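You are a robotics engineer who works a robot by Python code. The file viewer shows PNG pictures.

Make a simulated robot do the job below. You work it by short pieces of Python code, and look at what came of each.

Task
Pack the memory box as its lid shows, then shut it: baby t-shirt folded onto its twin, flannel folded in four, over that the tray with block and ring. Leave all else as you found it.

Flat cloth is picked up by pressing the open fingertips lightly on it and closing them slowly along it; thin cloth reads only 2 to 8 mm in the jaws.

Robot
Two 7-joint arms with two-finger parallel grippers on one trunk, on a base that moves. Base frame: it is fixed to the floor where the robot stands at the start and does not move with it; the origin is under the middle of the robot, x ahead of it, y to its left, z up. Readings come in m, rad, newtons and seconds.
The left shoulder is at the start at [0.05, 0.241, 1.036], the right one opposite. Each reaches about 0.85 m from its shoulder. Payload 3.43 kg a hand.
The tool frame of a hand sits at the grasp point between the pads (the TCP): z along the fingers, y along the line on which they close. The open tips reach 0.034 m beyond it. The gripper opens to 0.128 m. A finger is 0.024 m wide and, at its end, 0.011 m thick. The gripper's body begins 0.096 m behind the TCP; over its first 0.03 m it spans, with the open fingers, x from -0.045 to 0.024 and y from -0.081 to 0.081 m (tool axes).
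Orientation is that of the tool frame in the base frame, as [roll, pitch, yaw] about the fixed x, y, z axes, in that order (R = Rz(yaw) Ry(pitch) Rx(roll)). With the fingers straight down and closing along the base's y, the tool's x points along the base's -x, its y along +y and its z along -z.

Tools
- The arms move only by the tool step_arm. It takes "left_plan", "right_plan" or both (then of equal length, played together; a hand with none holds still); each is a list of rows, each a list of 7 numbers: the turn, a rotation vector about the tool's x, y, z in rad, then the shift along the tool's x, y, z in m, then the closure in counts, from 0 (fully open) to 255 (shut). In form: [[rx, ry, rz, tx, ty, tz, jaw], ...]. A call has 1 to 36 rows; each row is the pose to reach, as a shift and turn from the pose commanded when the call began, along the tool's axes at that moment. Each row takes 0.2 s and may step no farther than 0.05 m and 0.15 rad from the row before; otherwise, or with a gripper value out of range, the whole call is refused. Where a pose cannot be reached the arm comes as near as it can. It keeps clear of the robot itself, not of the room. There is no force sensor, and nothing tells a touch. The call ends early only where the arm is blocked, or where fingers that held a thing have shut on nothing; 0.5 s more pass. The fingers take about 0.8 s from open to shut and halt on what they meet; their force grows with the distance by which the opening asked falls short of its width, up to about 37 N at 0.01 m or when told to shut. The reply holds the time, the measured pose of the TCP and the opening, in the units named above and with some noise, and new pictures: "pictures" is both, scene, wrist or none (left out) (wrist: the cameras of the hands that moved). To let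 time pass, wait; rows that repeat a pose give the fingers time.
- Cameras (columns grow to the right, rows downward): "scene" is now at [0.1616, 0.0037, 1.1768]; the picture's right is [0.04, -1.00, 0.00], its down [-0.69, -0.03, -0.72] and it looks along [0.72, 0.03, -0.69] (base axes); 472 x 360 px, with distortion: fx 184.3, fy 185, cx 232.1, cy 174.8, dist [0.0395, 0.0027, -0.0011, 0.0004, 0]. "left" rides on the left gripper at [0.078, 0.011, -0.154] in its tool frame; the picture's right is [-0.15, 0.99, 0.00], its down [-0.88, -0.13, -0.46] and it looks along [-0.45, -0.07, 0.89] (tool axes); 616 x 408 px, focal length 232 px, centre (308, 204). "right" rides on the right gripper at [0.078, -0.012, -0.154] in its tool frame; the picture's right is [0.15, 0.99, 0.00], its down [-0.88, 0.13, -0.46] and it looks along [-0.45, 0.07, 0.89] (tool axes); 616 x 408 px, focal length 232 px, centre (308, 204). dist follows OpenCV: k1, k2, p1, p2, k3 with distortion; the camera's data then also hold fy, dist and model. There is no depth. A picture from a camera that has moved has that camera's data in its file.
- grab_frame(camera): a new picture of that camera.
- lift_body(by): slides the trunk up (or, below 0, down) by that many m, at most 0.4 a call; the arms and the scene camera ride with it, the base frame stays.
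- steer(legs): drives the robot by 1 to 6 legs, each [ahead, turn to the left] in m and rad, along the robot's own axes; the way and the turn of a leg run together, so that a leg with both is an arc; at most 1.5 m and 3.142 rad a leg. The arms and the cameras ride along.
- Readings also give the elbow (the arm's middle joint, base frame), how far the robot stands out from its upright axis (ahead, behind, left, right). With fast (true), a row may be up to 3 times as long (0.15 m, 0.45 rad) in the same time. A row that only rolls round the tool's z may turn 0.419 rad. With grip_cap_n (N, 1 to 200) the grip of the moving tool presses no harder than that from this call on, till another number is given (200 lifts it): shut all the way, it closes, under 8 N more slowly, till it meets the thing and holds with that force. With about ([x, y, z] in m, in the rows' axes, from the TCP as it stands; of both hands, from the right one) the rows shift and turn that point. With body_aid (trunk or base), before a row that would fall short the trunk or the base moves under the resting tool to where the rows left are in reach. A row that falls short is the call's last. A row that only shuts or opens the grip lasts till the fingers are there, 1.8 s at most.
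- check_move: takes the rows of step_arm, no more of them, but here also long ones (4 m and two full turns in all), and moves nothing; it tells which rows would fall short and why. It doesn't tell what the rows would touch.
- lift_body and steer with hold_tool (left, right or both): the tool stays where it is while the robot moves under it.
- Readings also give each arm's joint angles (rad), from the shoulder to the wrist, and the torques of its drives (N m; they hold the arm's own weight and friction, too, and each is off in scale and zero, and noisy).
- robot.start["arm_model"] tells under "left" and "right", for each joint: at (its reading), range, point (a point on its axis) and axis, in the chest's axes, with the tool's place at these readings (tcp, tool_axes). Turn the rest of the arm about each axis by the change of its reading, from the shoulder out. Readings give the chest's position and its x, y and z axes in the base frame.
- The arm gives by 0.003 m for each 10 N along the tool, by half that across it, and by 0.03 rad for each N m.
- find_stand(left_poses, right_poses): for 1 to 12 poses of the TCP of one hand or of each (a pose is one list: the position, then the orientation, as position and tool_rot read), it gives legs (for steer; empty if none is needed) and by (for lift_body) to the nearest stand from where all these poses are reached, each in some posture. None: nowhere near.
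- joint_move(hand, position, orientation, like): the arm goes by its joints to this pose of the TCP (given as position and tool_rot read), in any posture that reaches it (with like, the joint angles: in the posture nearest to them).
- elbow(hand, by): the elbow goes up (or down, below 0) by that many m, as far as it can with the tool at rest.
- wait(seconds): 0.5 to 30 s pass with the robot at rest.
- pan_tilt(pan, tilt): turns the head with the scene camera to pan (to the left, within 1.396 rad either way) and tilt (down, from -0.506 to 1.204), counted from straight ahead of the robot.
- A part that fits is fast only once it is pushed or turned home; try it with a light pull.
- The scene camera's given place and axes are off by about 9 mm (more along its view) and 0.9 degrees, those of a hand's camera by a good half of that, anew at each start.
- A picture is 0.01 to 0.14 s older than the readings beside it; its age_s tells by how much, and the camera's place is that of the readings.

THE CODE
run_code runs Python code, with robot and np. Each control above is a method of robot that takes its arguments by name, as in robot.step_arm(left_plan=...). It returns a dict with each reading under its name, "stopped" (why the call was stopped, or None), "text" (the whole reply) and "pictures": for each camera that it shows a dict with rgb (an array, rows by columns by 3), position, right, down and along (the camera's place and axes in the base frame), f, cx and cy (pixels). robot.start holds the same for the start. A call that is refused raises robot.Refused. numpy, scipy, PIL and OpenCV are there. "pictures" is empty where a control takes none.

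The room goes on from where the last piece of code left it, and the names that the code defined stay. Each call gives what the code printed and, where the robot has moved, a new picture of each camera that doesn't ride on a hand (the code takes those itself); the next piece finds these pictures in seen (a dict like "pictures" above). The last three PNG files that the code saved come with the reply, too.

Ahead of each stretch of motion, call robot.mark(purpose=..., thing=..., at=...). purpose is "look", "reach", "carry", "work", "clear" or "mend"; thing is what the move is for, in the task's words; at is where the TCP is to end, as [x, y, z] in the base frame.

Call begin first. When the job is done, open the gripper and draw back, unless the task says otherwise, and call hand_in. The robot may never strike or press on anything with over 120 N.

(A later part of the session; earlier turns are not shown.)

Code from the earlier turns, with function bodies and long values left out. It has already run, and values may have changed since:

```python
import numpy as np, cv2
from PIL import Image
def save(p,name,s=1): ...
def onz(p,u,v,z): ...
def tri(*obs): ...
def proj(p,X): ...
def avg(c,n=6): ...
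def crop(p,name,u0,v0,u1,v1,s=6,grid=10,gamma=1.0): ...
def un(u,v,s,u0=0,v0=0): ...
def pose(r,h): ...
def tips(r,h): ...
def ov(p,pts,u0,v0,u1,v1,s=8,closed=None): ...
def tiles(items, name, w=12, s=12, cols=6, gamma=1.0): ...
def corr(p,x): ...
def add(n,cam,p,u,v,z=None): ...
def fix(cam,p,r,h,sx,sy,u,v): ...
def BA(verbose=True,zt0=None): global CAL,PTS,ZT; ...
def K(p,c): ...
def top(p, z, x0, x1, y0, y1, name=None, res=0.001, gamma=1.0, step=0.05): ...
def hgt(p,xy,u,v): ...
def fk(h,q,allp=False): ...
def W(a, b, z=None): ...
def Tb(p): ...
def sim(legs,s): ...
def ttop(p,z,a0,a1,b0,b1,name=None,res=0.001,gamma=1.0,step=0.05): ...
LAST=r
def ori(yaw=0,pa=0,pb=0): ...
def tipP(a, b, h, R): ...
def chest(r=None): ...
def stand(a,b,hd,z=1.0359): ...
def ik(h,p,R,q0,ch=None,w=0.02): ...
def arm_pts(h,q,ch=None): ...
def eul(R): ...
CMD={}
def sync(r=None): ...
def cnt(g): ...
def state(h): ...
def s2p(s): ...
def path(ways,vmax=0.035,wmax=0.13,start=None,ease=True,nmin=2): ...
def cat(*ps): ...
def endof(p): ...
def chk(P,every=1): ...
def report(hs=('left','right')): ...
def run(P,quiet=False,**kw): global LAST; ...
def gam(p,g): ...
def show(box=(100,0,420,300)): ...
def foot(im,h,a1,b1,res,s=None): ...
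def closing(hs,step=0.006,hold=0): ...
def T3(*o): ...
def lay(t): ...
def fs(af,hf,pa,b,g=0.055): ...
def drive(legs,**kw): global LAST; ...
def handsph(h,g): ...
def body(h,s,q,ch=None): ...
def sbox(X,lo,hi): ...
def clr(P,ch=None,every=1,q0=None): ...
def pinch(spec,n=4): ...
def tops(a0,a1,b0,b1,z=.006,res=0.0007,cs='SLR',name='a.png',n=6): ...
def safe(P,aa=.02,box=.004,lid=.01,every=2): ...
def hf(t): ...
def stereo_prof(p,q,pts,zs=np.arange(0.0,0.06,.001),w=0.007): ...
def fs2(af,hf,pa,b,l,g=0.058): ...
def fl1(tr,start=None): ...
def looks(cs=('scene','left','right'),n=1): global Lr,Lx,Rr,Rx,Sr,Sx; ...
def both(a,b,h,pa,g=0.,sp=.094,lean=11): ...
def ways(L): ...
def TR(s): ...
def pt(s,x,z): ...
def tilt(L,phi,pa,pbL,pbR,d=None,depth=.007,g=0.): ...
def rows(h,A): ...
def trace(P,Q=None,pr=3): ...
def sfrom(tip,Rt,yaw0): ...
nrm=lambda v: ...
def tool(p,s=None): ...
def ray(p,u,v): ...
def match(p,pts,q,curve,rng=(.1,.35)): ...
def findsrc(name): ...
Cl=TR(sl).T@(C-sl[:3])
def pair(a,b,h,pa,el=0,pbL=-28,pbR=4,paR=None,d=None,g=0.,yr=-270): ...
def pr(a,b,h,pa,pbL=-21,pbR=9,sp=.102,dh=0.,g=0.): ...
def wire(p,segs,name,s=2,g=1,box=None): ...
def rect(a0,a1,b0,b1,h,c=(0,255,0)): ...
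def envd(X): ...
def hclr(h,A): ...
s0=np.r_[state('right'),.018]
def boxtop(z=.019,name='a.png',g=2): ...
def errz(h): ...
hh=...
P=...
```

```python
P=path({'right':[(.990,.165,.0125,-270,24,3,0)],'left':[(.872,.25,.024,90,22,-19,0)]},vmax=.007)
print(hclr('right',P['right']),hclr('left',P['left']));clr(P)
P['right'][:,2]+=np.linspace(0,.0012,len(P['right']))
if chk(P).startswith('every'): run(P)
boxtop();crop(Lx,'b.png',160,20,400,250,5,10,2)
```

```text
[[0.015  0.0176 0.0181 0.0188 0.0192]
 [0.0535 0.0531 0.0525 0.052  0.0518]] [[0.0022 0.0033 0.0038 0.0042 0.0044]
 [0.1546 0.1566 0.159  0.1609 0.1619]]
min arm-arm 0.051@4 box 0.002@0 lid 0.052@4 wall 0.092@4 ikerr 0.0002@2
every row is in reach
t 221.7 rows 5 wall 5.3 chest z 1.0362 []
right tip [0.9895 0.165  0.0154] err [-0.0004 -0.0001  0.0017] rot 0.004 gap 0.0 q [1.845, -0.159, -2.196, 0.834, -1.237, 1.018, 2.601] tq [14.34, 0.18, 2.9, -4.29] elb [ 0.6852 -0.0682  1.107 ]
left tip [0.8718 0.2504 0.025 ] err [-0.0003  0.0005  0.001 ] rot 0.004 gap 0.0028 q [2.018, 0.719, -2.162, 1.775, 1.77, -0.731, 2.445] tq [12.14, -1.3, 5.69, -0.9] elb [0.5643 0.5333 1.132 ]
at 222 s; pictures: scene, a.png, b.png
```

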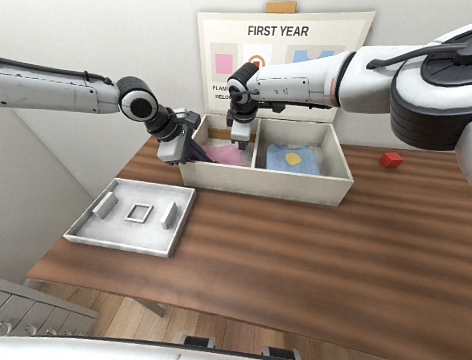

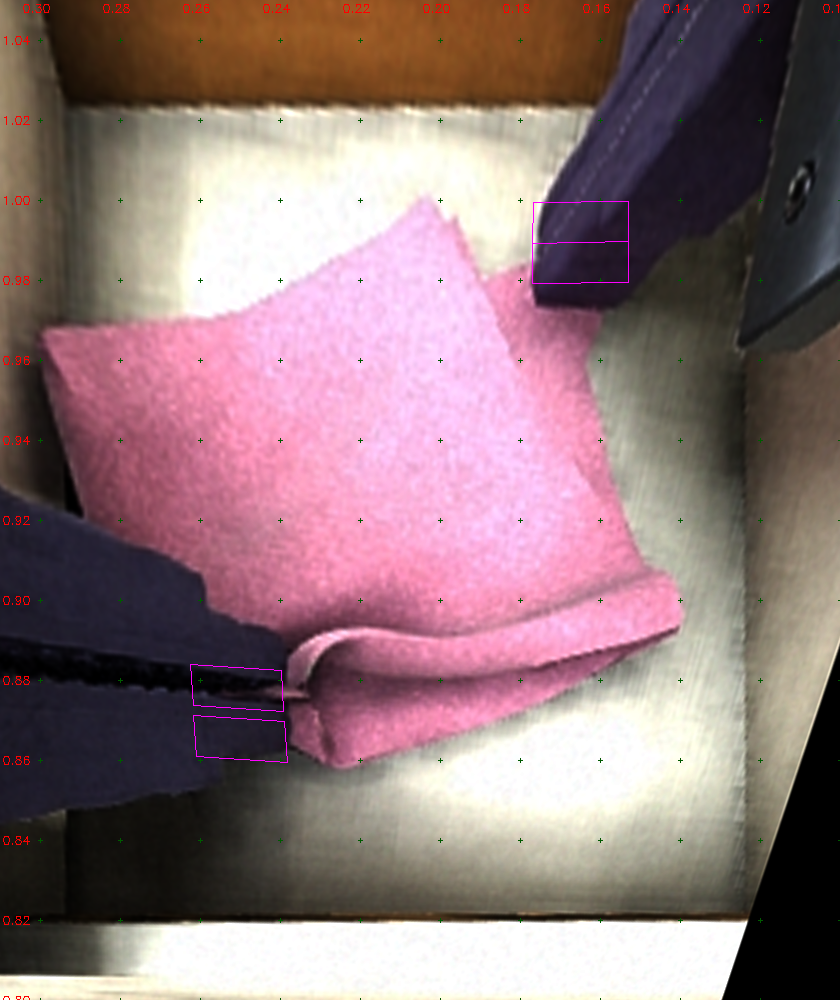

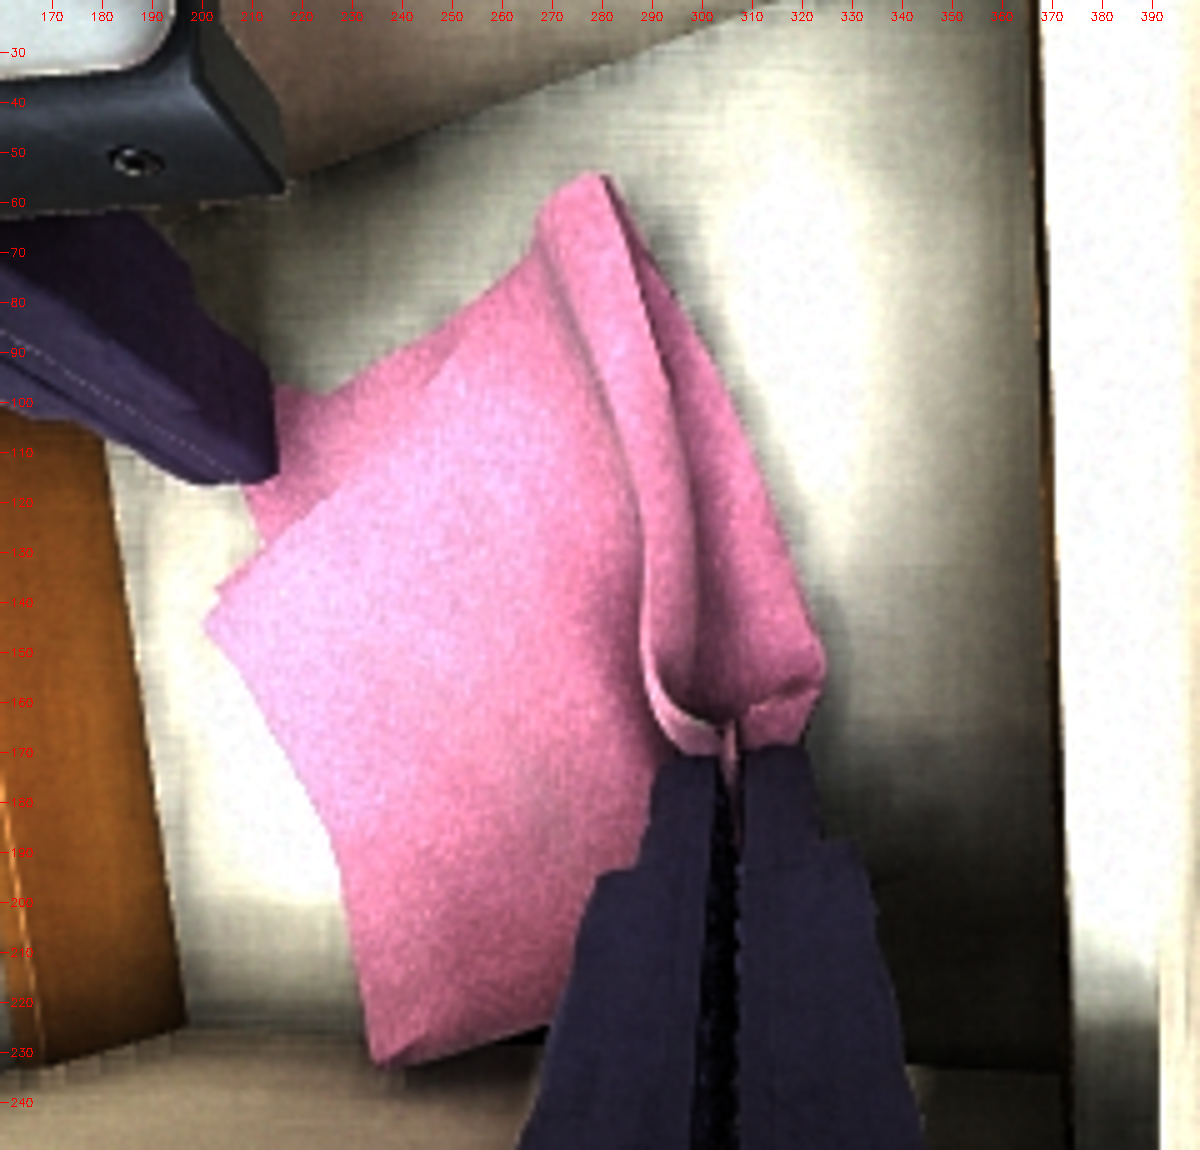

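```python
P=path({'right':[(.978,.162,.045,-270,24,4,0),(.93,.14,.14,-268,24,14,.02),(.86,.08,.21,-266,22,30,.05),(.81,.06,.25,-266,20,42,.07),(.80,.06,.255,-266,20,44,.07)],
        'left':[(.872,.25,.03,90,22,-19,0),(.89,.243,.075,90,25,-22,0),(.905,.232,.15,90,28,-26,0),(.895,.222,.23,90,28,-30,0),(.865,.22,.29,90,26,-30,0)]},vmax=.03)
print(hclr('right',P['right']),hclr('left',P['left']));trace(P)
if safe(P,box=.002):
    robot.mark(purpose='mend',thing='flannel',at=[float(x) for x in s2p(P['left'][-1])[0]])
    run(P)
    looks(n=2)
    crop(Sx,'a.png',160,50,300,180,8,10,0.8);crop(Lx,'b.png',220,60,440,240,5,10,2);crop(Rx,'c.png',180,80,440,300,5,10,0.8)
```

```text
[[0.0259 0.0241 0.0213 0.0204 0.0252 0.0402 0.0558 0.0708 0.0874 0.101  0.114  0.128  0.1368 0.1408 0.1426 0.1428]
 [0.0573 0.0686 0.0747 0.0824 0.0956 0.1105 0.1259 0.1411 0.1568 0.174  0.1925 0.2089 0.2196 0.2258 0.2285 0.2289]] [[0.0047 0.0064 0.0093 0.0141 0.0201 0.0271 0.0349 0.0448 0.0567 0.0732 0.0958 0.1212 0.1468 0.1715 0.1864 0.1938]
 [0.1621 0.1628 0.1626 0.1611 0.1569 0.1498 0.1446 0.1414 0.1406 0.1424 0.148  0.1558 0.1652 0.1795 0.1939 0.2016]]
0 {'right': ([1.87, -0.15, -2.19, 0.87, -1.23, 1.02, 2.62], np.float64(0.0002)), 'left': ([2.02, 0.72, -2.16, 1.77, 1.78, -0.74, 2.44], np.float64(0.0001))}
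3 {'right': ([2.07, 0.02, -2.12, 1.16, -1.2, 1.01, 2.68], np.float64(0.0)), 'left': ([2.04, 0.72, -2.13, 1.76, 1.81, -0.76, 2.41], np.float64(0.0002))}
6 {'right': ([2.22, 0.3, -2.05, 1.49, -1.17, 0.94, 2.69], np.float64(0.0)), 'left': ([2.07, 0.74, -2.07, 1.72, 1.87, -0.77, 2.36], np.float64(0.0))}
9 {'right': ([2.31, 0.64, -1.98, 1.77, -1.11, 0.89, 2.63], np.float64(0.0)), 'left': ([2.12, 0.74, -1.99, 1.66, 1.97, -0.84, 2.31], np.float64(0.0))}
12 {'right': ([2.33, 0.89, -1.9, 1.95, -1.0, 0.85, 2.57], np.float64(0.0)), 'left': ([2.2, 0.74, -1.89, 1.59, 2.11, -0.97, 2.27], np.float64(0.0))}
15 {'right': ([2.34, 0.92, -1.9, 1.98, -0.99, 0.83, 2.58], np.float64(0.0)), 'left': ([2.3, 0.73, -1.84, 1.55, 2.19, -1.12, 2.29], np.float64(0.0))}
min arm-arm 0.052@0 box 0.005@0 lid 0.057@0 wall 0.096@0 ikerr 0.0002@8
every row is in reach
t 225.4 rows 16 wall 14.4 chest z 1.0367 []
right tip [0.8    0.0596 0.2549] err [ 0.     -0.0005 -0.0001] rot 0.002 gap 0.0699 q [2.316, 0.93, -1.871, 1.984, -1.005, 0.843, 2.585] tq [9.55, -4.39, 5.63, -4.51] elb [ 0.567  -0.3816  1.168 ]
left tip [0.8647 0.2201 0.2905] err [-0.0004  0.0002  0.0004] rot 0.006 gap 0.0028 q [2.288, 0.735, -1.824, 1.555, 2.18, -1.127, 2.3] tq [10.98, -2.29, 6.55, -3.23] elb [0.5253 0.5311 1.193 ]
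at 225 s; pictures: scene, a.png, b.png, c.png
```

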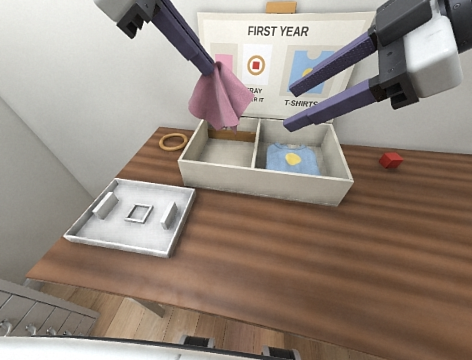

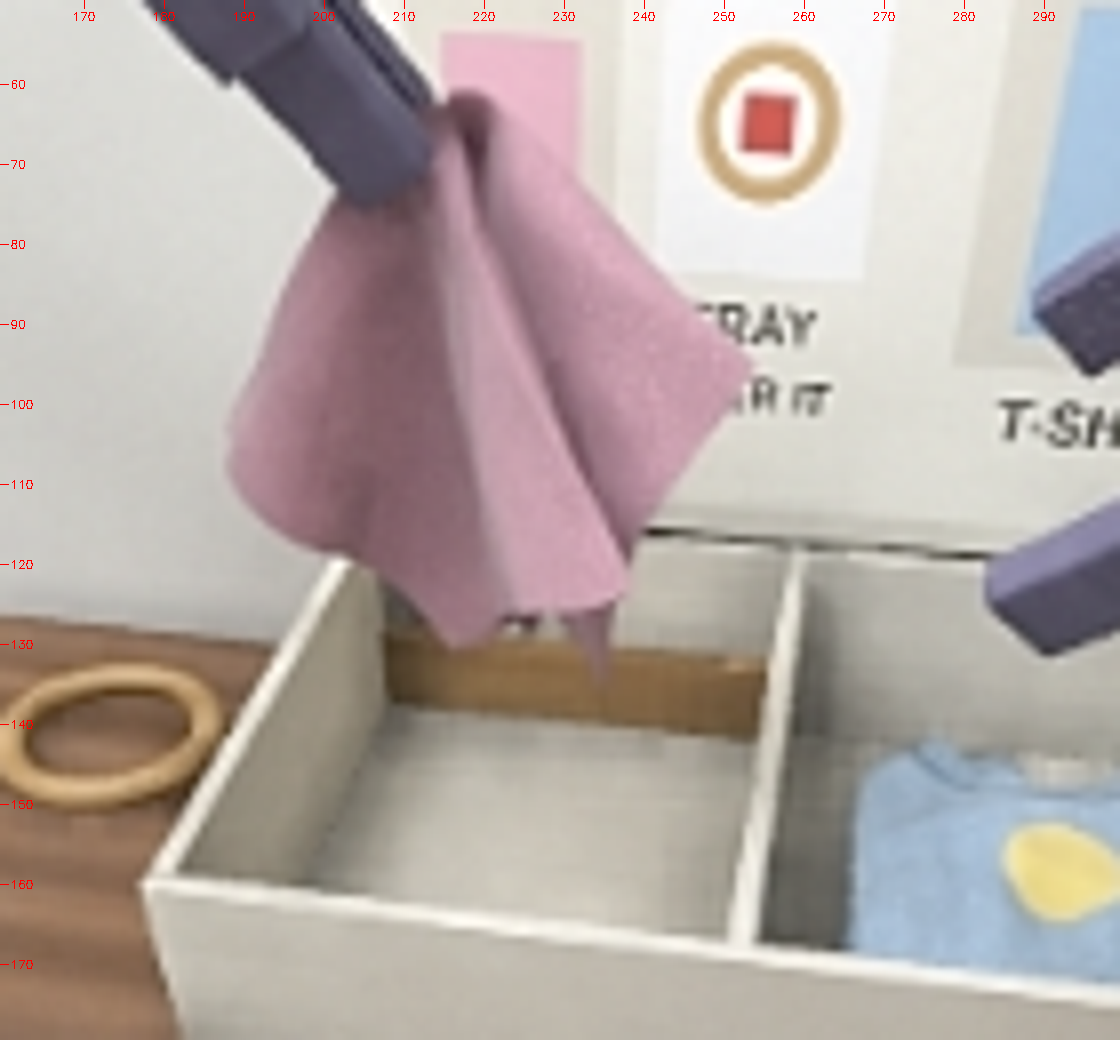

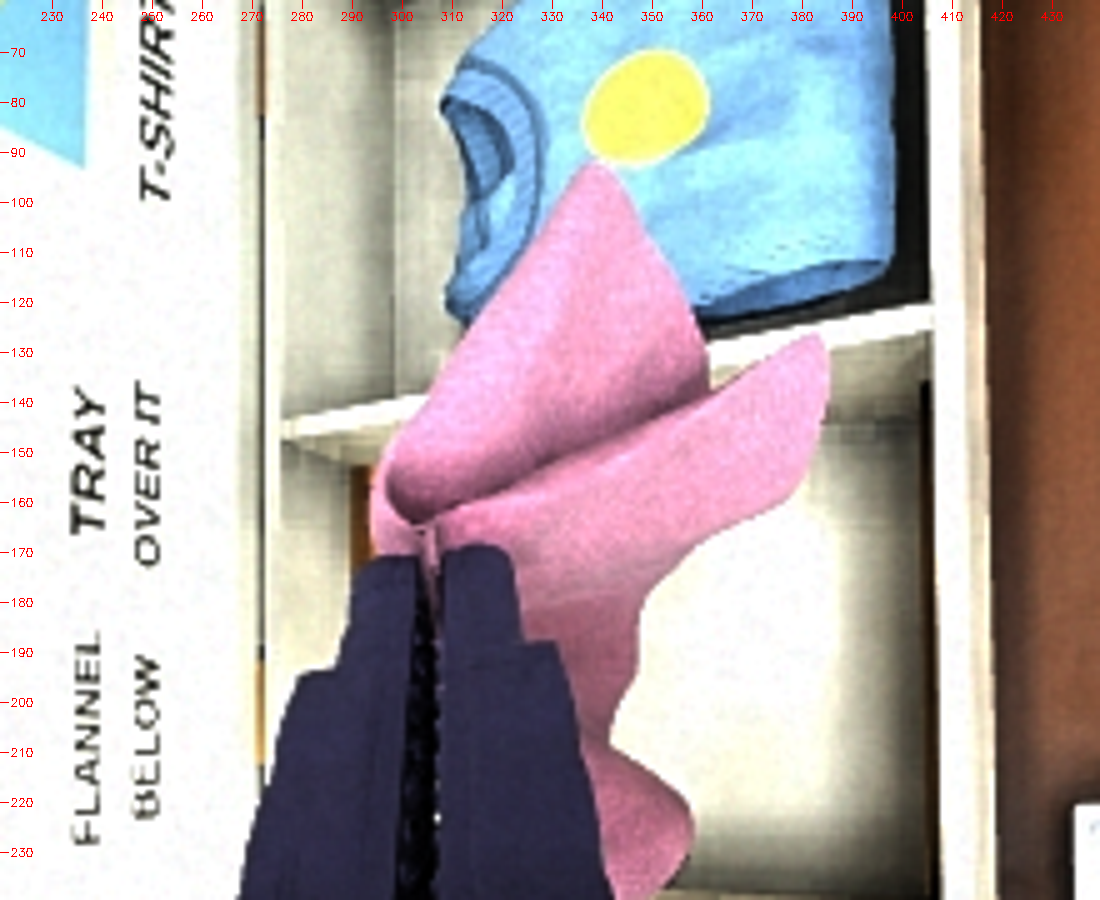

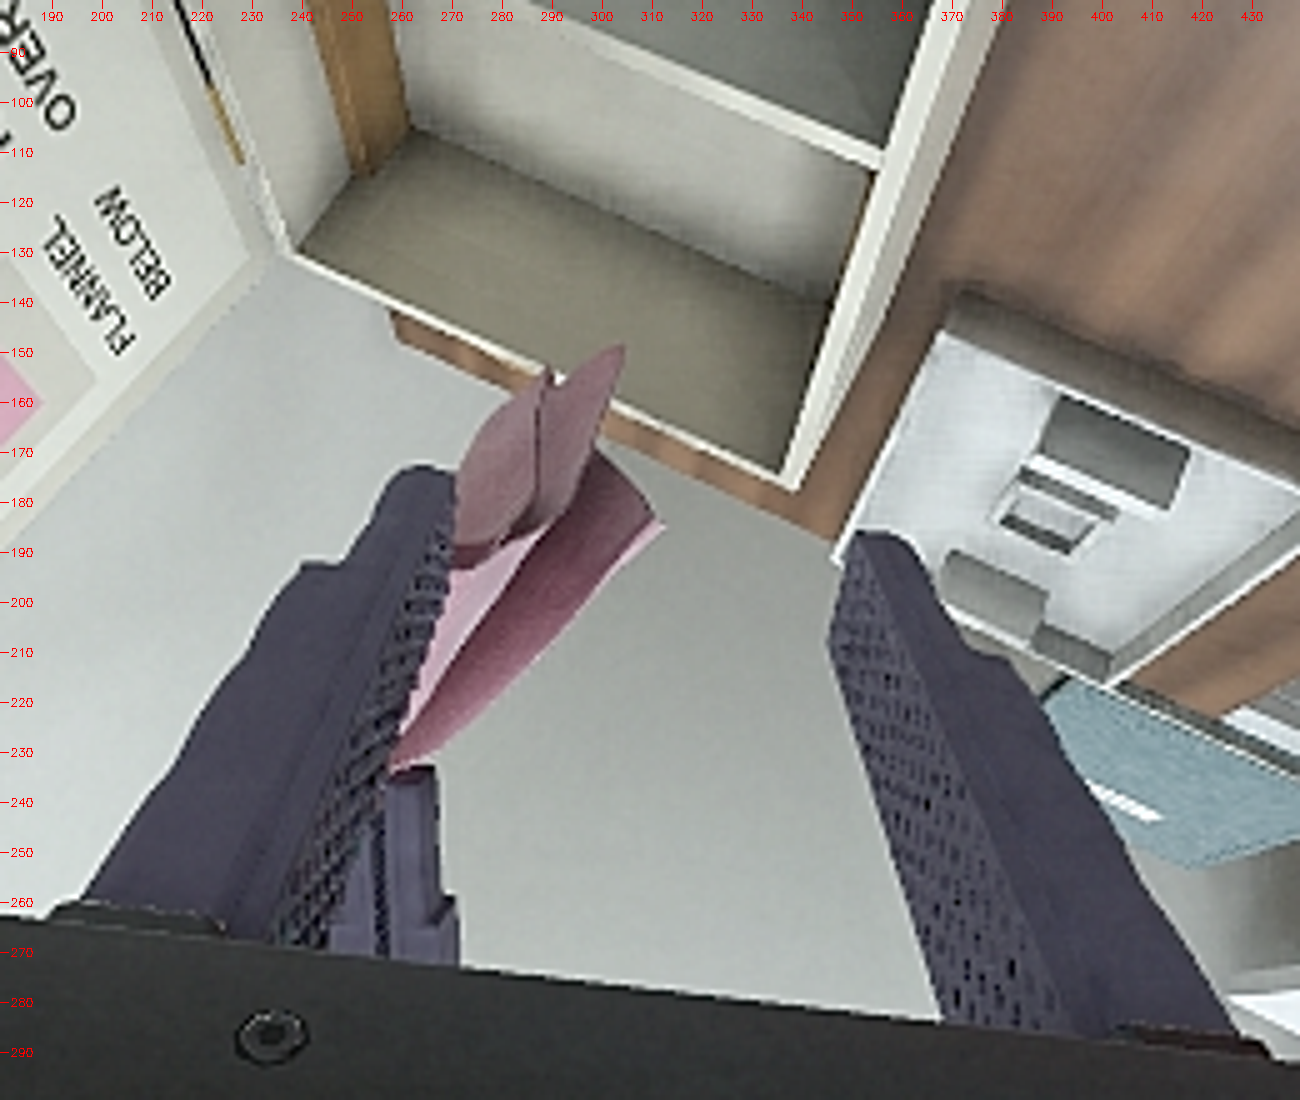

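```python
Sr15,Lr15,Rr15=Sr,Lr,Rr
sl=state('left');C=sl[:3]+TR(sl)@Cl
F,e=T3((Sx,253.5,95.5),(Lx,338.5,91));print('F',F,e,proj(Rx,W(F[0],F[1],F[2]+ZT)[None]))
N,e=T3((Sx,238,123),(Lx,383.5,126),(Rx,312.5,184.5));print('N',N,e)
for nm,o in dict(If=((Sx,234.5,135),(Rx,304.5,148)),Of=((Sx,226,127),(Rx,289.5,153))).items():
    t,e=T3(*o);print(nm,t,e,'dF %.3f dN %.3f dC %.3f'%tuple(np.linalg.norm(t-x) for x in(F,N,C)))
print('C',C,np.linalg.norm(F-C),np.linalg.norm(N-C),np.linalg.norm(F-N))
for h in(.12,.13,.14,.15): X=onz(Sx,216,130.5,ZT+h);print(Tb(X),proj(Rx,X[None]),proj(Lx,X[None]))
print(T3((Sx,188,107),(Lx,358,224)))
crop(Rx,'c.png',250,140,330,245,12,10,0.7);crop(Sx,'a.png',180,55,265,142,12,10,0.7)
```

```text
F [0.8514 0.1264 0.251 ] [0.0019 0.0019] [[269.3517 191.6658]]
N [0.8159 0.1525 0.2068] [0.0008 0.0025 0.0019]
If [0.8536 0.1666 0.1515] [0.0001 0.0001] dF 0.107 dN 0.069 dC 0.156
Of [0.8783 0.1928 0.1558] [0.0003 0.0003] dF 0.119 dN 0.090 dC 0.148
C [0.8628 0.2065 0.3019] 0.09563470528489237 0.1189846837453975 0.06240822564210914
[0.9141 0.2301 0.8984] [[282.1464 141.7455]] [[333.329  202.8961]]
[0.8986 0.2257 0.9084] [[286.888  147.8399]] [[340.1673 199.5788]]
[0.883  0.2212 0.9184] [[291.8487 154.2159]] [[347.6578 195.9451]]
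[0.8675 0.2167 0.9284] [[297.0441 160.8937]] [[355.8984 191.9476]]
(array([0.8404, 0.2622, 0.2212]), array([0.0059, 0.0059]))
at 225 s; pictures: c.png, a.png
```

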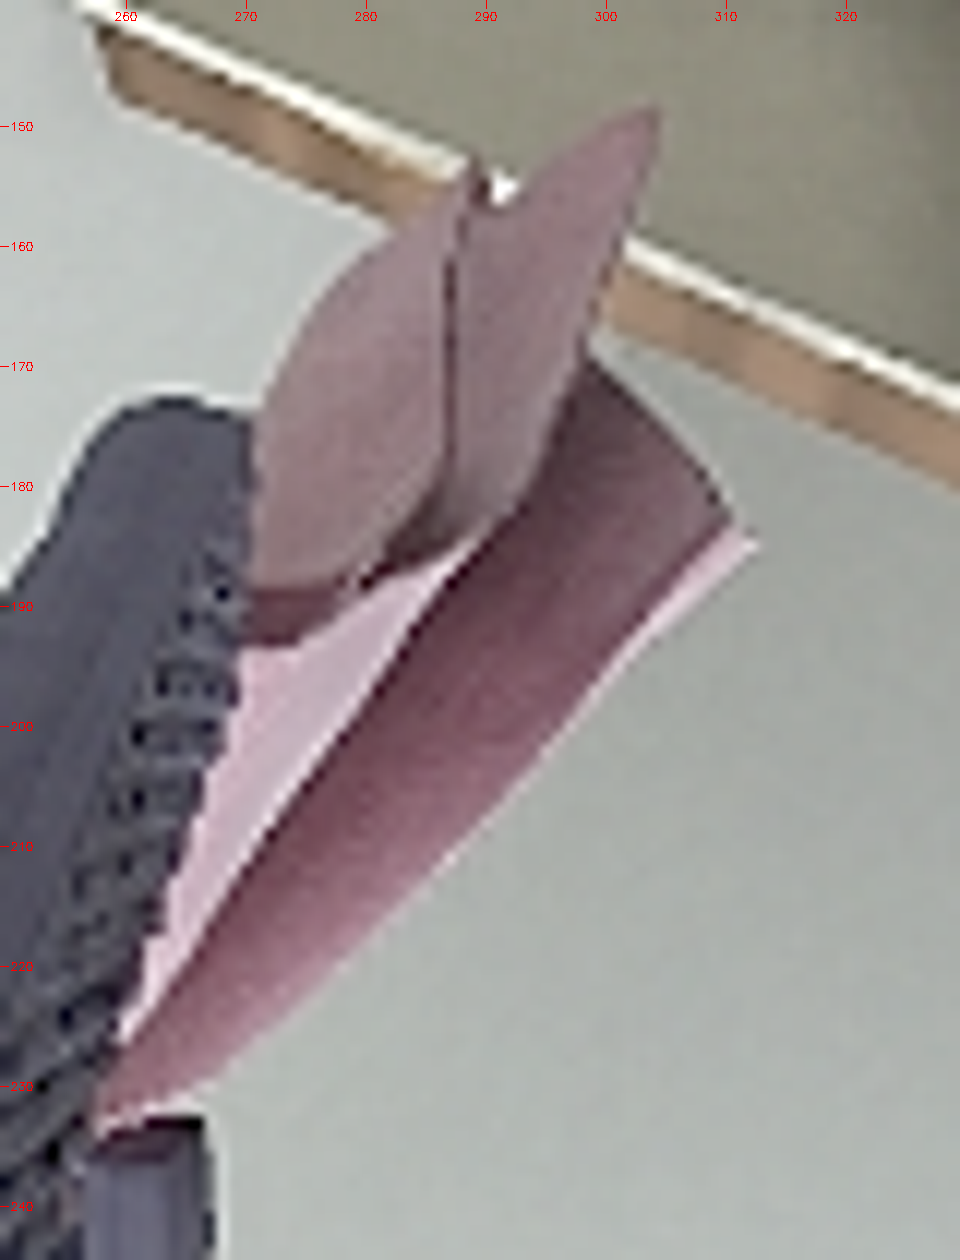

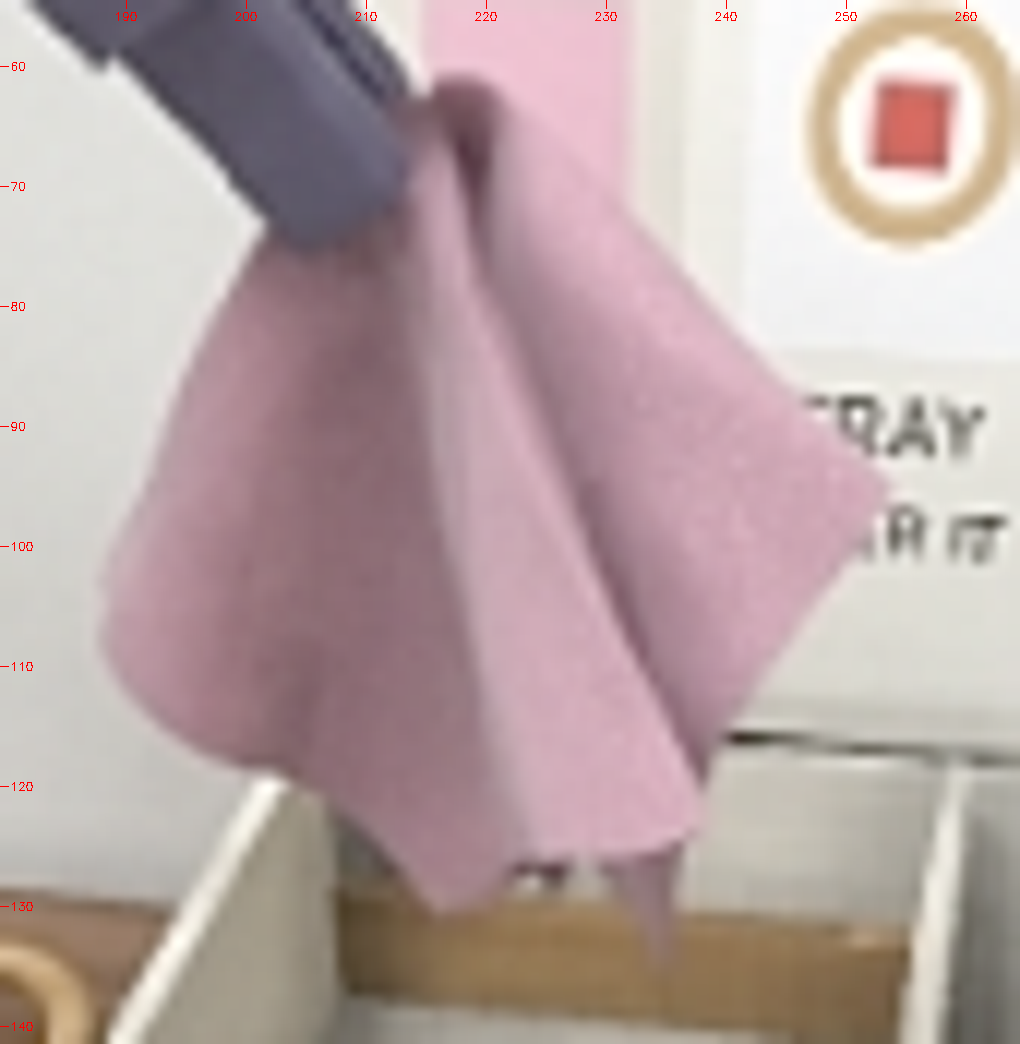

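```python
print(TR(sl).round(2))
for pa,pb,yw in((26,-68,90),(22,-66,90),(22,-66,80),(22,-66,100)):
    print(pa,pb,yw,'\n',TR((0,0,0,yw,pa,pb)).round(2))
```

```text
[[-0.11 -0.9   0.42]
 [-0.87 -0.11 -0.48]
 [ 0.48 -0.42 -0.77]]
26 -68 90 
 [[-0.23 -0.91  0.34]
 [-0.39 -0.23 -0.89]
 [ 0.89 -0.34 -0.3 ]]
22 -66 90 
 [[-0.2  -0.93  0.3 ]
 [-0.41 -0.2  -0.89]
 [ 0.89 -0.3  -0.35]]
22 -66 80 
 [[-0.35 -0.89  0.3 ]
 [-0.44 -0.12 -0.89]
 [ 0.82 -0.45 -0.35]]
22 -66 100 
 [[-0.03 -0.95  0.3 ]
 [-0.37 -0.26 -0.89]
 [ 0.93 -0.14 -0.35]]
at 225 s; pictures: none, as the robot has not moved
```

```python
P=path({'left':[(.85,.235,.29,87,22,-68,0)]},vmax=.03,wmax=.14)
trace(P)
if safe(P):
    run(P)
    looks(n=2)
    crop(Sx,'a.png',170,50,290,160,9,10,0.8);crop(Lx,'b.png',220,100,440,260,5,10,2);crop(Rx,'c.png',220,120,380,280,7,10,0.8)
```

```text
0 {'left': ([2.26, 0.76, -1.81, 1.56, 2.21, -1.11, 2.27], np.float64(0.0))}
3 {'left': ([2.06, 0.95, -1.69, 1.58, 2.44, -1.0, 2.02], np.float64(0.0001))}
6 {'left': ([1.84, 1.04, -1.58, 1.58, 2.68, -0.95, 1.77], np.float64(0.0))}
min arm-arm 0.151@0 box 0.143@0 lid 0.203@0 wall 0.213@6 ikerr 0.0001@6
every row is in reach
t 229.1 rows 7 wall 8.0 chest z 1.037 []
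left tip [0.8495 0.2345 0.2904] err [-0.0006 -0.0006  0.0005] rot 0.005 gap 0.0028 q [1.813, 1.04, -1.531, 1.583, 2.649, -0.955, 1.791] tq [10.92, -1.24, 7.19, -0.87] elb [0.5025 0.5931 1.08  ]
at 229 s; pictures: scene, a.png, b.png, c.png
```

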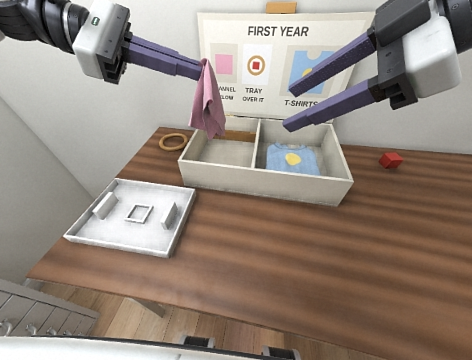

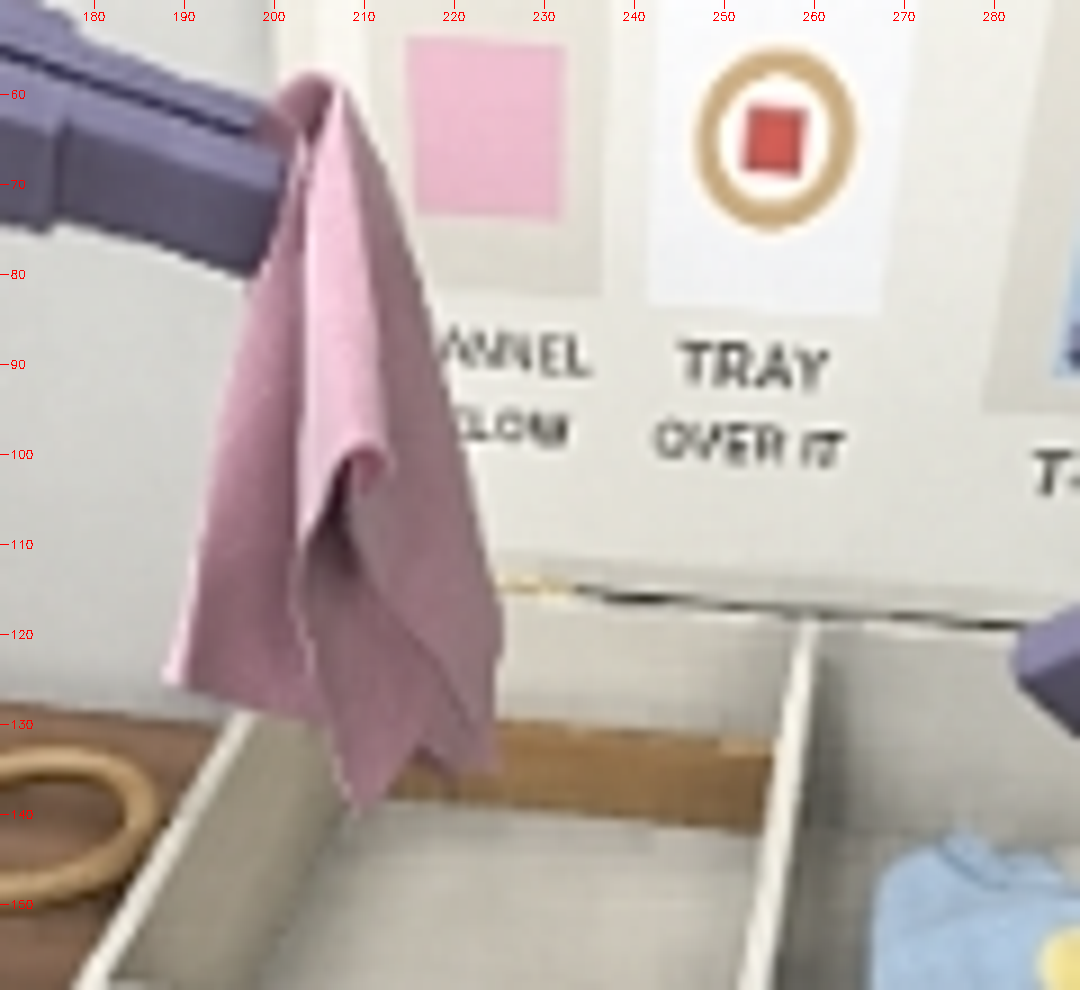

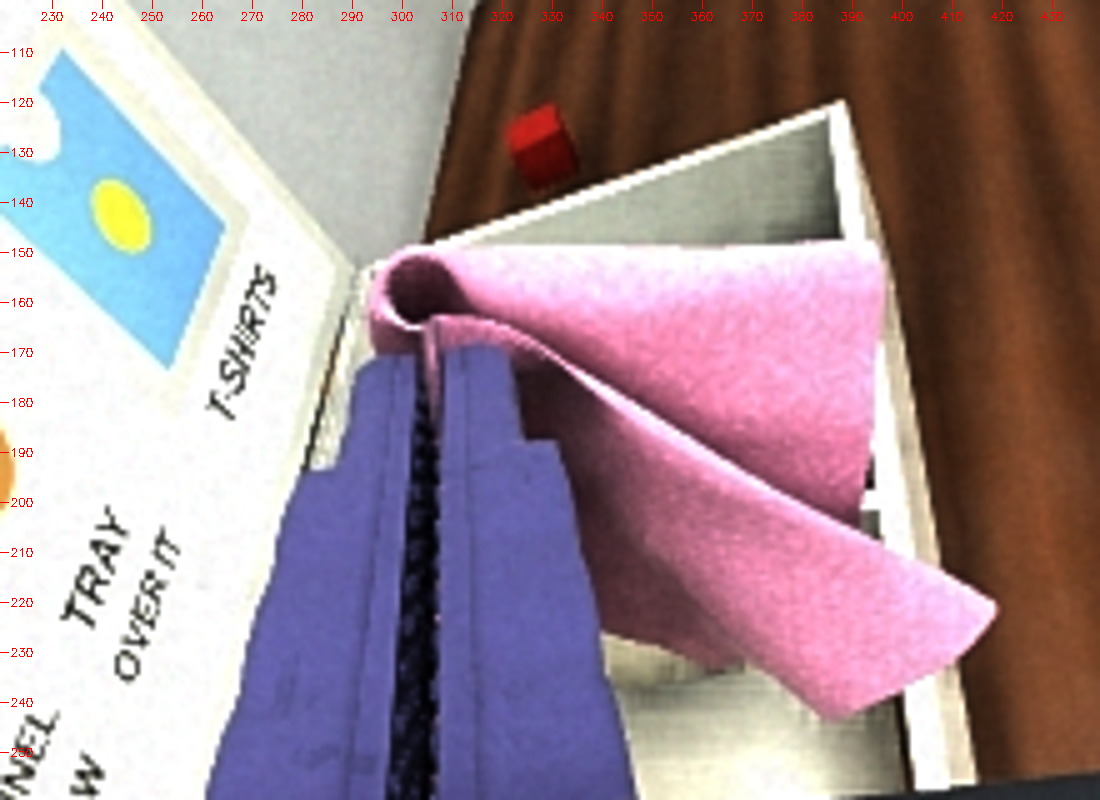

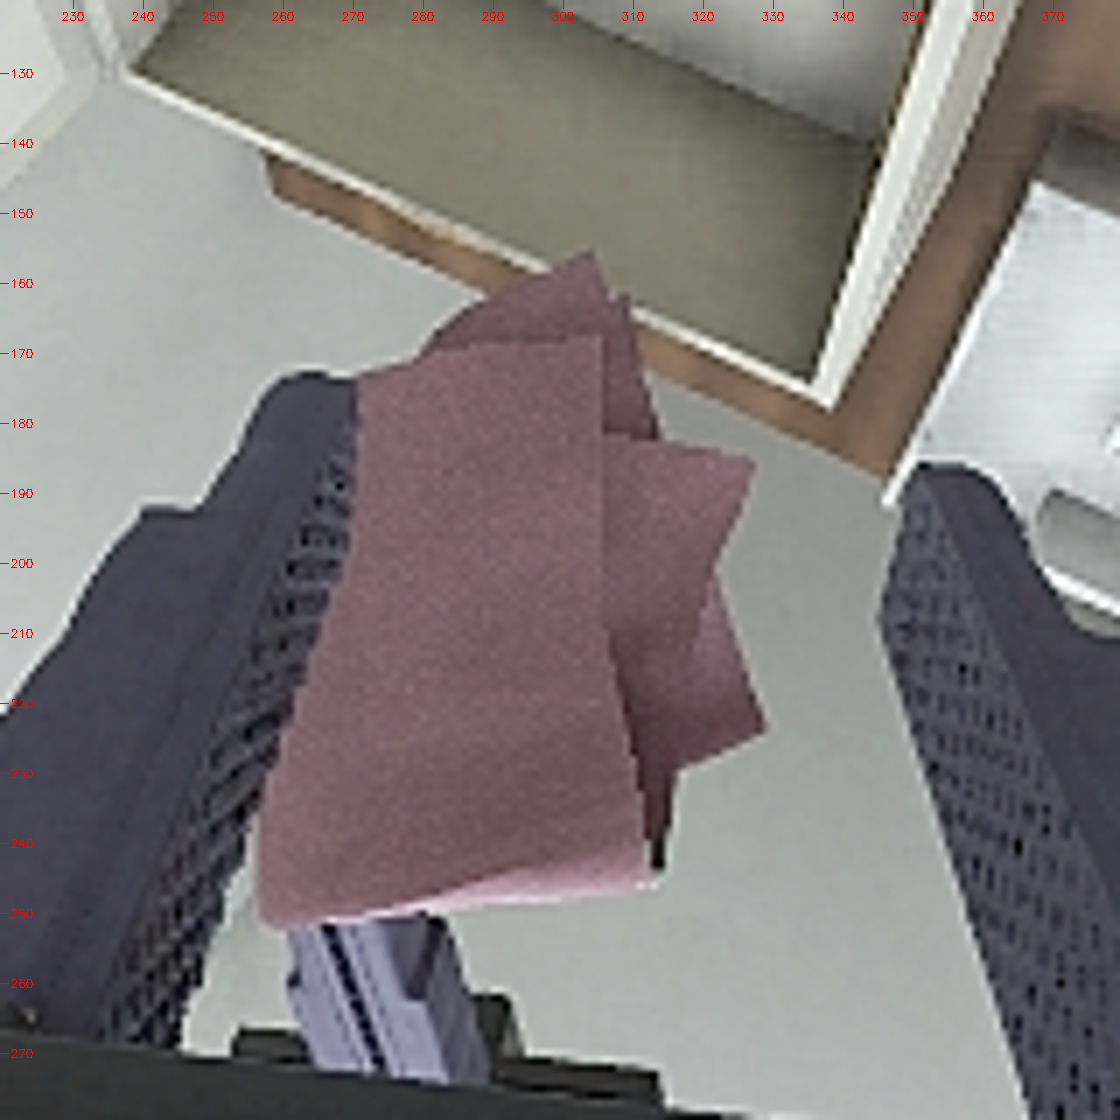

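```python
Sr16,Lr16,Rr16=Sr,Lr,Rr
sl=state('left');C=sl[:3]+TR(sl)@Cl
D={}
for nm,o in dict(F=((Sx,211,100),(Lx,395,149),(Rx,312,245)),N=((Sx,188,125),(Lx,419,221),(Rx,329,223.5)),Kf=((Sx,225,120),(Rx,305.5,167.5)),KIf=((Sx,209.5,139),(Rx,327.5,185.5)),Kn1=((Sx,225,135),(Rx,304,155)),Kn2=((Sx,220,136),(Rx,309,161.5))).items():
    t,e=T3(*o);D[nm]=t;print(nm,t,e,'dC %.3f'%np.linalg.norm(t-C))
for k in D: print(k,'dF %.3f dN %.3f'%(np.linalg.norm(D[k]-D['F']),np.linalg.norm(D[k]-D['N'])))
print(C)
```

```text
F [0.7789 0.1964 0.2694] [0.0024 0.0004 0.0023] dC 0.085
N [0.7721 0.2429 0.2184] [0.0019 0.0022 0.0009] dC 0.116
Kf [0.8444 0.1845 0.1828] [0.0109 0.0109] dC 0.133
KIf [0.8008 0.2141 0.1695] [0.0003 0.0003] dC 0.146
Kn1 [0.8546 0.191  0.1487] [0.0004 0.0004] dC 0.164
Kn2 [0.8447 0.2012 0.1504] [0.0001 0.0001] dC 0.160
F dF 0.000 dN 0.069
N dF 0.069 dN 0.000
Kf dF 0.109 dN 0.099
KIf dF 0.104 dN 0.064
Kn1 dF 0.143 dN 0.120
Kn2 dF 0.136 dN 0.108
[0.8459 0.2315 0.3073]
at 229 s; pictures: none, as the robot has not moved
```

```python
sr=state('right')
crop(Sx,'a.png',184,85,232,145,18,5,0.7);crop(Rx,'c.png',285,195,340,260,16,5,0.6);crop(Lx,'b.png',350,135,430,250,9,10,3)
print('top');match(L_:=Lx,[(320,149),(345,149),(370,149),(390,149)],Rx,[(258,251),(280,250),(300,248),(313,246)],(.12,.3))
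print('O edge');match(Sx,[(208.5,104),(211,111),(215,117),(219,123),(223,131)],Rx,[(312,245),(309,222),(306,205),(305.5,185),(305.5,168)],(.25,.5))
print('I edge');match(Sx,[(206,102),(203,108),(202.5,115),(204,124),(208,136)],Lx,[(396,149),(396,170),(393,190),(391,203)],(.25,.5))
```

```text
top
(320, 149) -> [267.7 250.5] err 0.2 [0.8339 0.2123 0.3054] tool [-0.1376 -0.038   0.0806]
(345, 149) -> [281.9 249.8] err 0.2 [0.8156 0.2093 0.2953] tool [-0.1324 -0.0176  0.0795]
(370, 149) -> [296.5 248.2] err 0.1 [0.7974 0.2051 0.2844] tool [-0.1256  0.0029  0.0784]
(390, 149) -> [308.7 246.8] err 0.2 [0.7827 0.2015 0.2752] tool [-0.1198  0.0196  0.0774]
O edge
(208.5, 104) -> [310.6 232.3] err 0.3 [0.7899 0.2051 0.2541] tool [-0.1072  0.0207  0.0961]
(211, 111) -> [307.8 216.1] err 0.1 [0.8048 0.2061 0.2334] tool [-0.0914  0.0142  0.1152]
(215, 117) -> [305.7 200.9] err 0.2 [0.8184 0.2027 0.2139] tool [-0.0736  0.0083  0.1301]
(219, 123) -> [305.4 186.5] err 0.2 [0.829  0.1977 0.1947] tool [-0.0552  0.0049  0.1427]
(223, 131) -> [306.1 167.6] err 0.7 [0.8417 0.1924 0.1673] tool [-0.031   0.0024  0.1613]
I edge
(206, 102) -> [396.2 163.5] err 0.2 [0.7808 0.2064 0.2617] tool [-0.1148  0.0265  0.0892]
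(203, 108) -> [394.1 183. ] err 0.1 [0.7865 0.2154 0.2473] tool [-0.1108  0.027   0.1067]
(202.5, 115) -> [391.5 200.6] err 0.2 [0.7932 0.2206 0.2296] tool [-0.1017  0.0275  0.124 ]
(204, 124) -> [397.5 209.8] err 9.4 [0.7912 0.2191 0.2115] tool [-0.0891  0.0357  0.1344]
(208, 136) -> [405.  217.5] err 20.2 [0.7879 0.2123 0.1862] tool [-0.0682  0.0473  0.1456]
at 229 s; pictures: a.png, c.png, b.png
```

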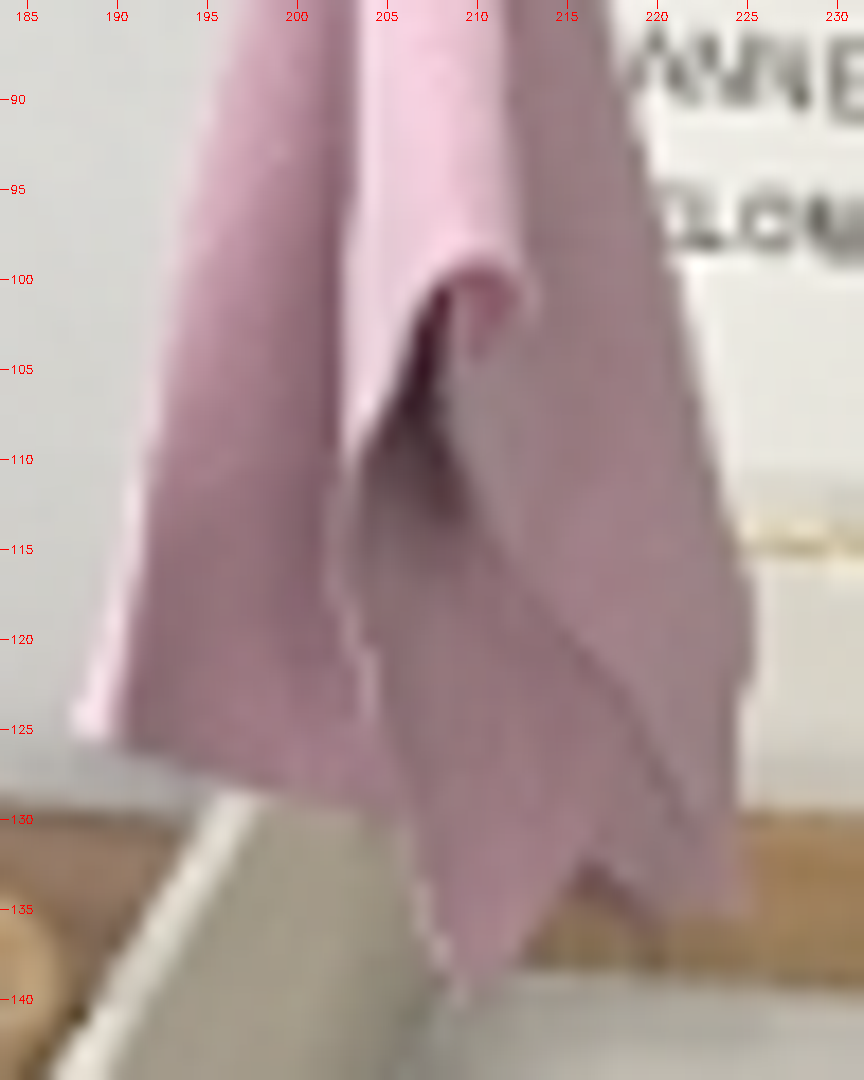

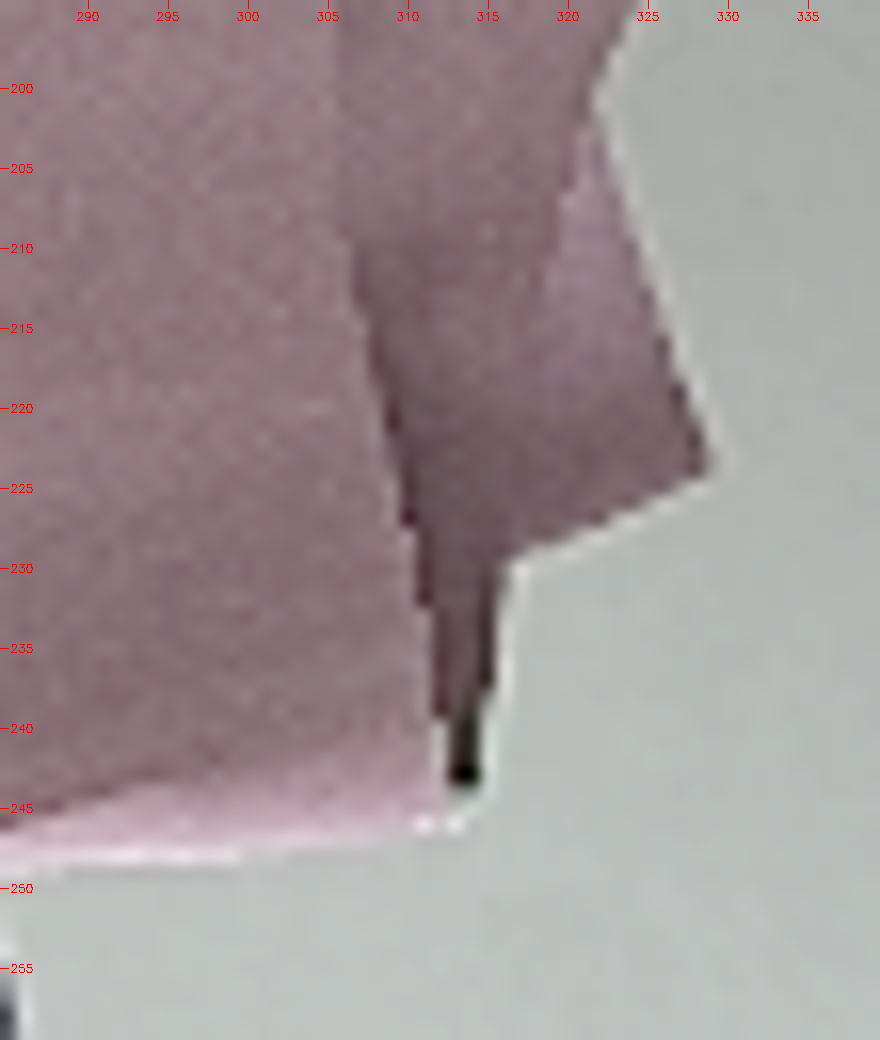

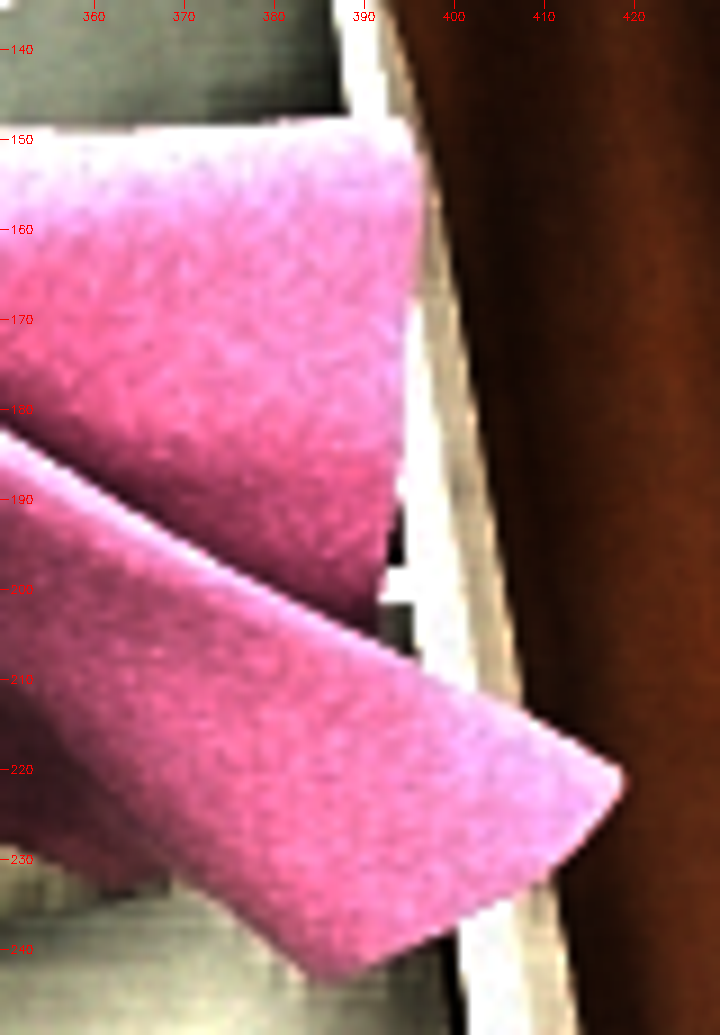

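```python
F=T3((Sx,212.3,101),(Rx,311.5,244),(Lx,394,148));print(F);F=F[0]
u=nrm([-.84,-.19,-.51]);d=nrm(np.array([.53,0,-.85])-u*(u@[.53,0,-.85]));n_=np.cross(u,d);n_*=np.sign(n_[1])
z=nrm(.68*d+.73*n_);x=-u;y=np.cross(z,x)
G=sfrom(F+z*.014-u*.003,np.c_[x,y,z],-160);print(G,z,y)
pre=G.copy();pre[:3]-=z*.04
P=path({'right':[tuple(np.r_[.785,.11,.285,-215,17,46,.05]),tuple(np.r_[pre,.036]),tuple(np.r_[G,.034])]},vmax=.025,wmax=.145)
trace(P)
if safe(P,aa=.015):
    robot.mark(purpose='mend',thing='flannel',at=[float(x) for x in s2p(G)[0]])
    run(P)
    looks(n=2)
    crop(Sx,'a.png',170,50,290,160,9,10,0.8);crop(Lx,'b.png',280,60,480,260,5,10,2);crop(Rx,'c.png',240,100,380,240,8,10,0.8)
```

```text
(array([0.7796, 0.1942, 0.2685]), array([0.0033, 0.0028, 0.0006]))
[   0.7855    0.2048    0.2608 -155.7687   15.3302   46.5471] [ 0.2361  0.7169 -0.656 ] [ 0.4898 -0.6708 -0.5568]
0 {'right': ([2.31, 0.92, -1.86, 1.98, -1.01, 0.85, 2.54], np.float64(0.0002))}
3 {'right': ([2.27, 0.87, -1.76, 1.94, -1.0, 0.88, 2.2], np.float64(0.0))}
6 {'right': ([2.22, 0.8, -1.68, 1.91, -1.02, 0.9, 1.84], np.float64(0.0))}
9 {'right': ([2.17, 0.75, -1.62, 1.89, -1.07, 0.91, 1.47], np.float64(0.0))}
12 {'right': ([2.13, 0.69, -1.56, 1.87, -1.12, 0.93, 1.1], np.float64(0.0))}
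15 {'right': ([2.09, 0.55, -1.58, 1.82, -1.21, 0.86, 1.0], np.float64(0.0))}
min arm-arm 0.054@16 box 0.145@0 lid 0.209@0 wall 0.213@0 ikerr 0.0002@0
every row is in reach
t 233.6 rows 17 wall 9.1 chest z 1.0369 []
right tip [0.7846 0.2049 0.2606] err [-0.0008  0.0001 -0.0002] rot 0.005 gap 0.035 q [2.079, 0.534, -1.597, 1.812, -1.216, 0.841, 1.0] tq [11.97, -1.15, 5.94, -4.24] elb [ 0.6493 -0.2772  1.171 ]
at 234 s; pictures: scene, a.png, b.png, c.png
```

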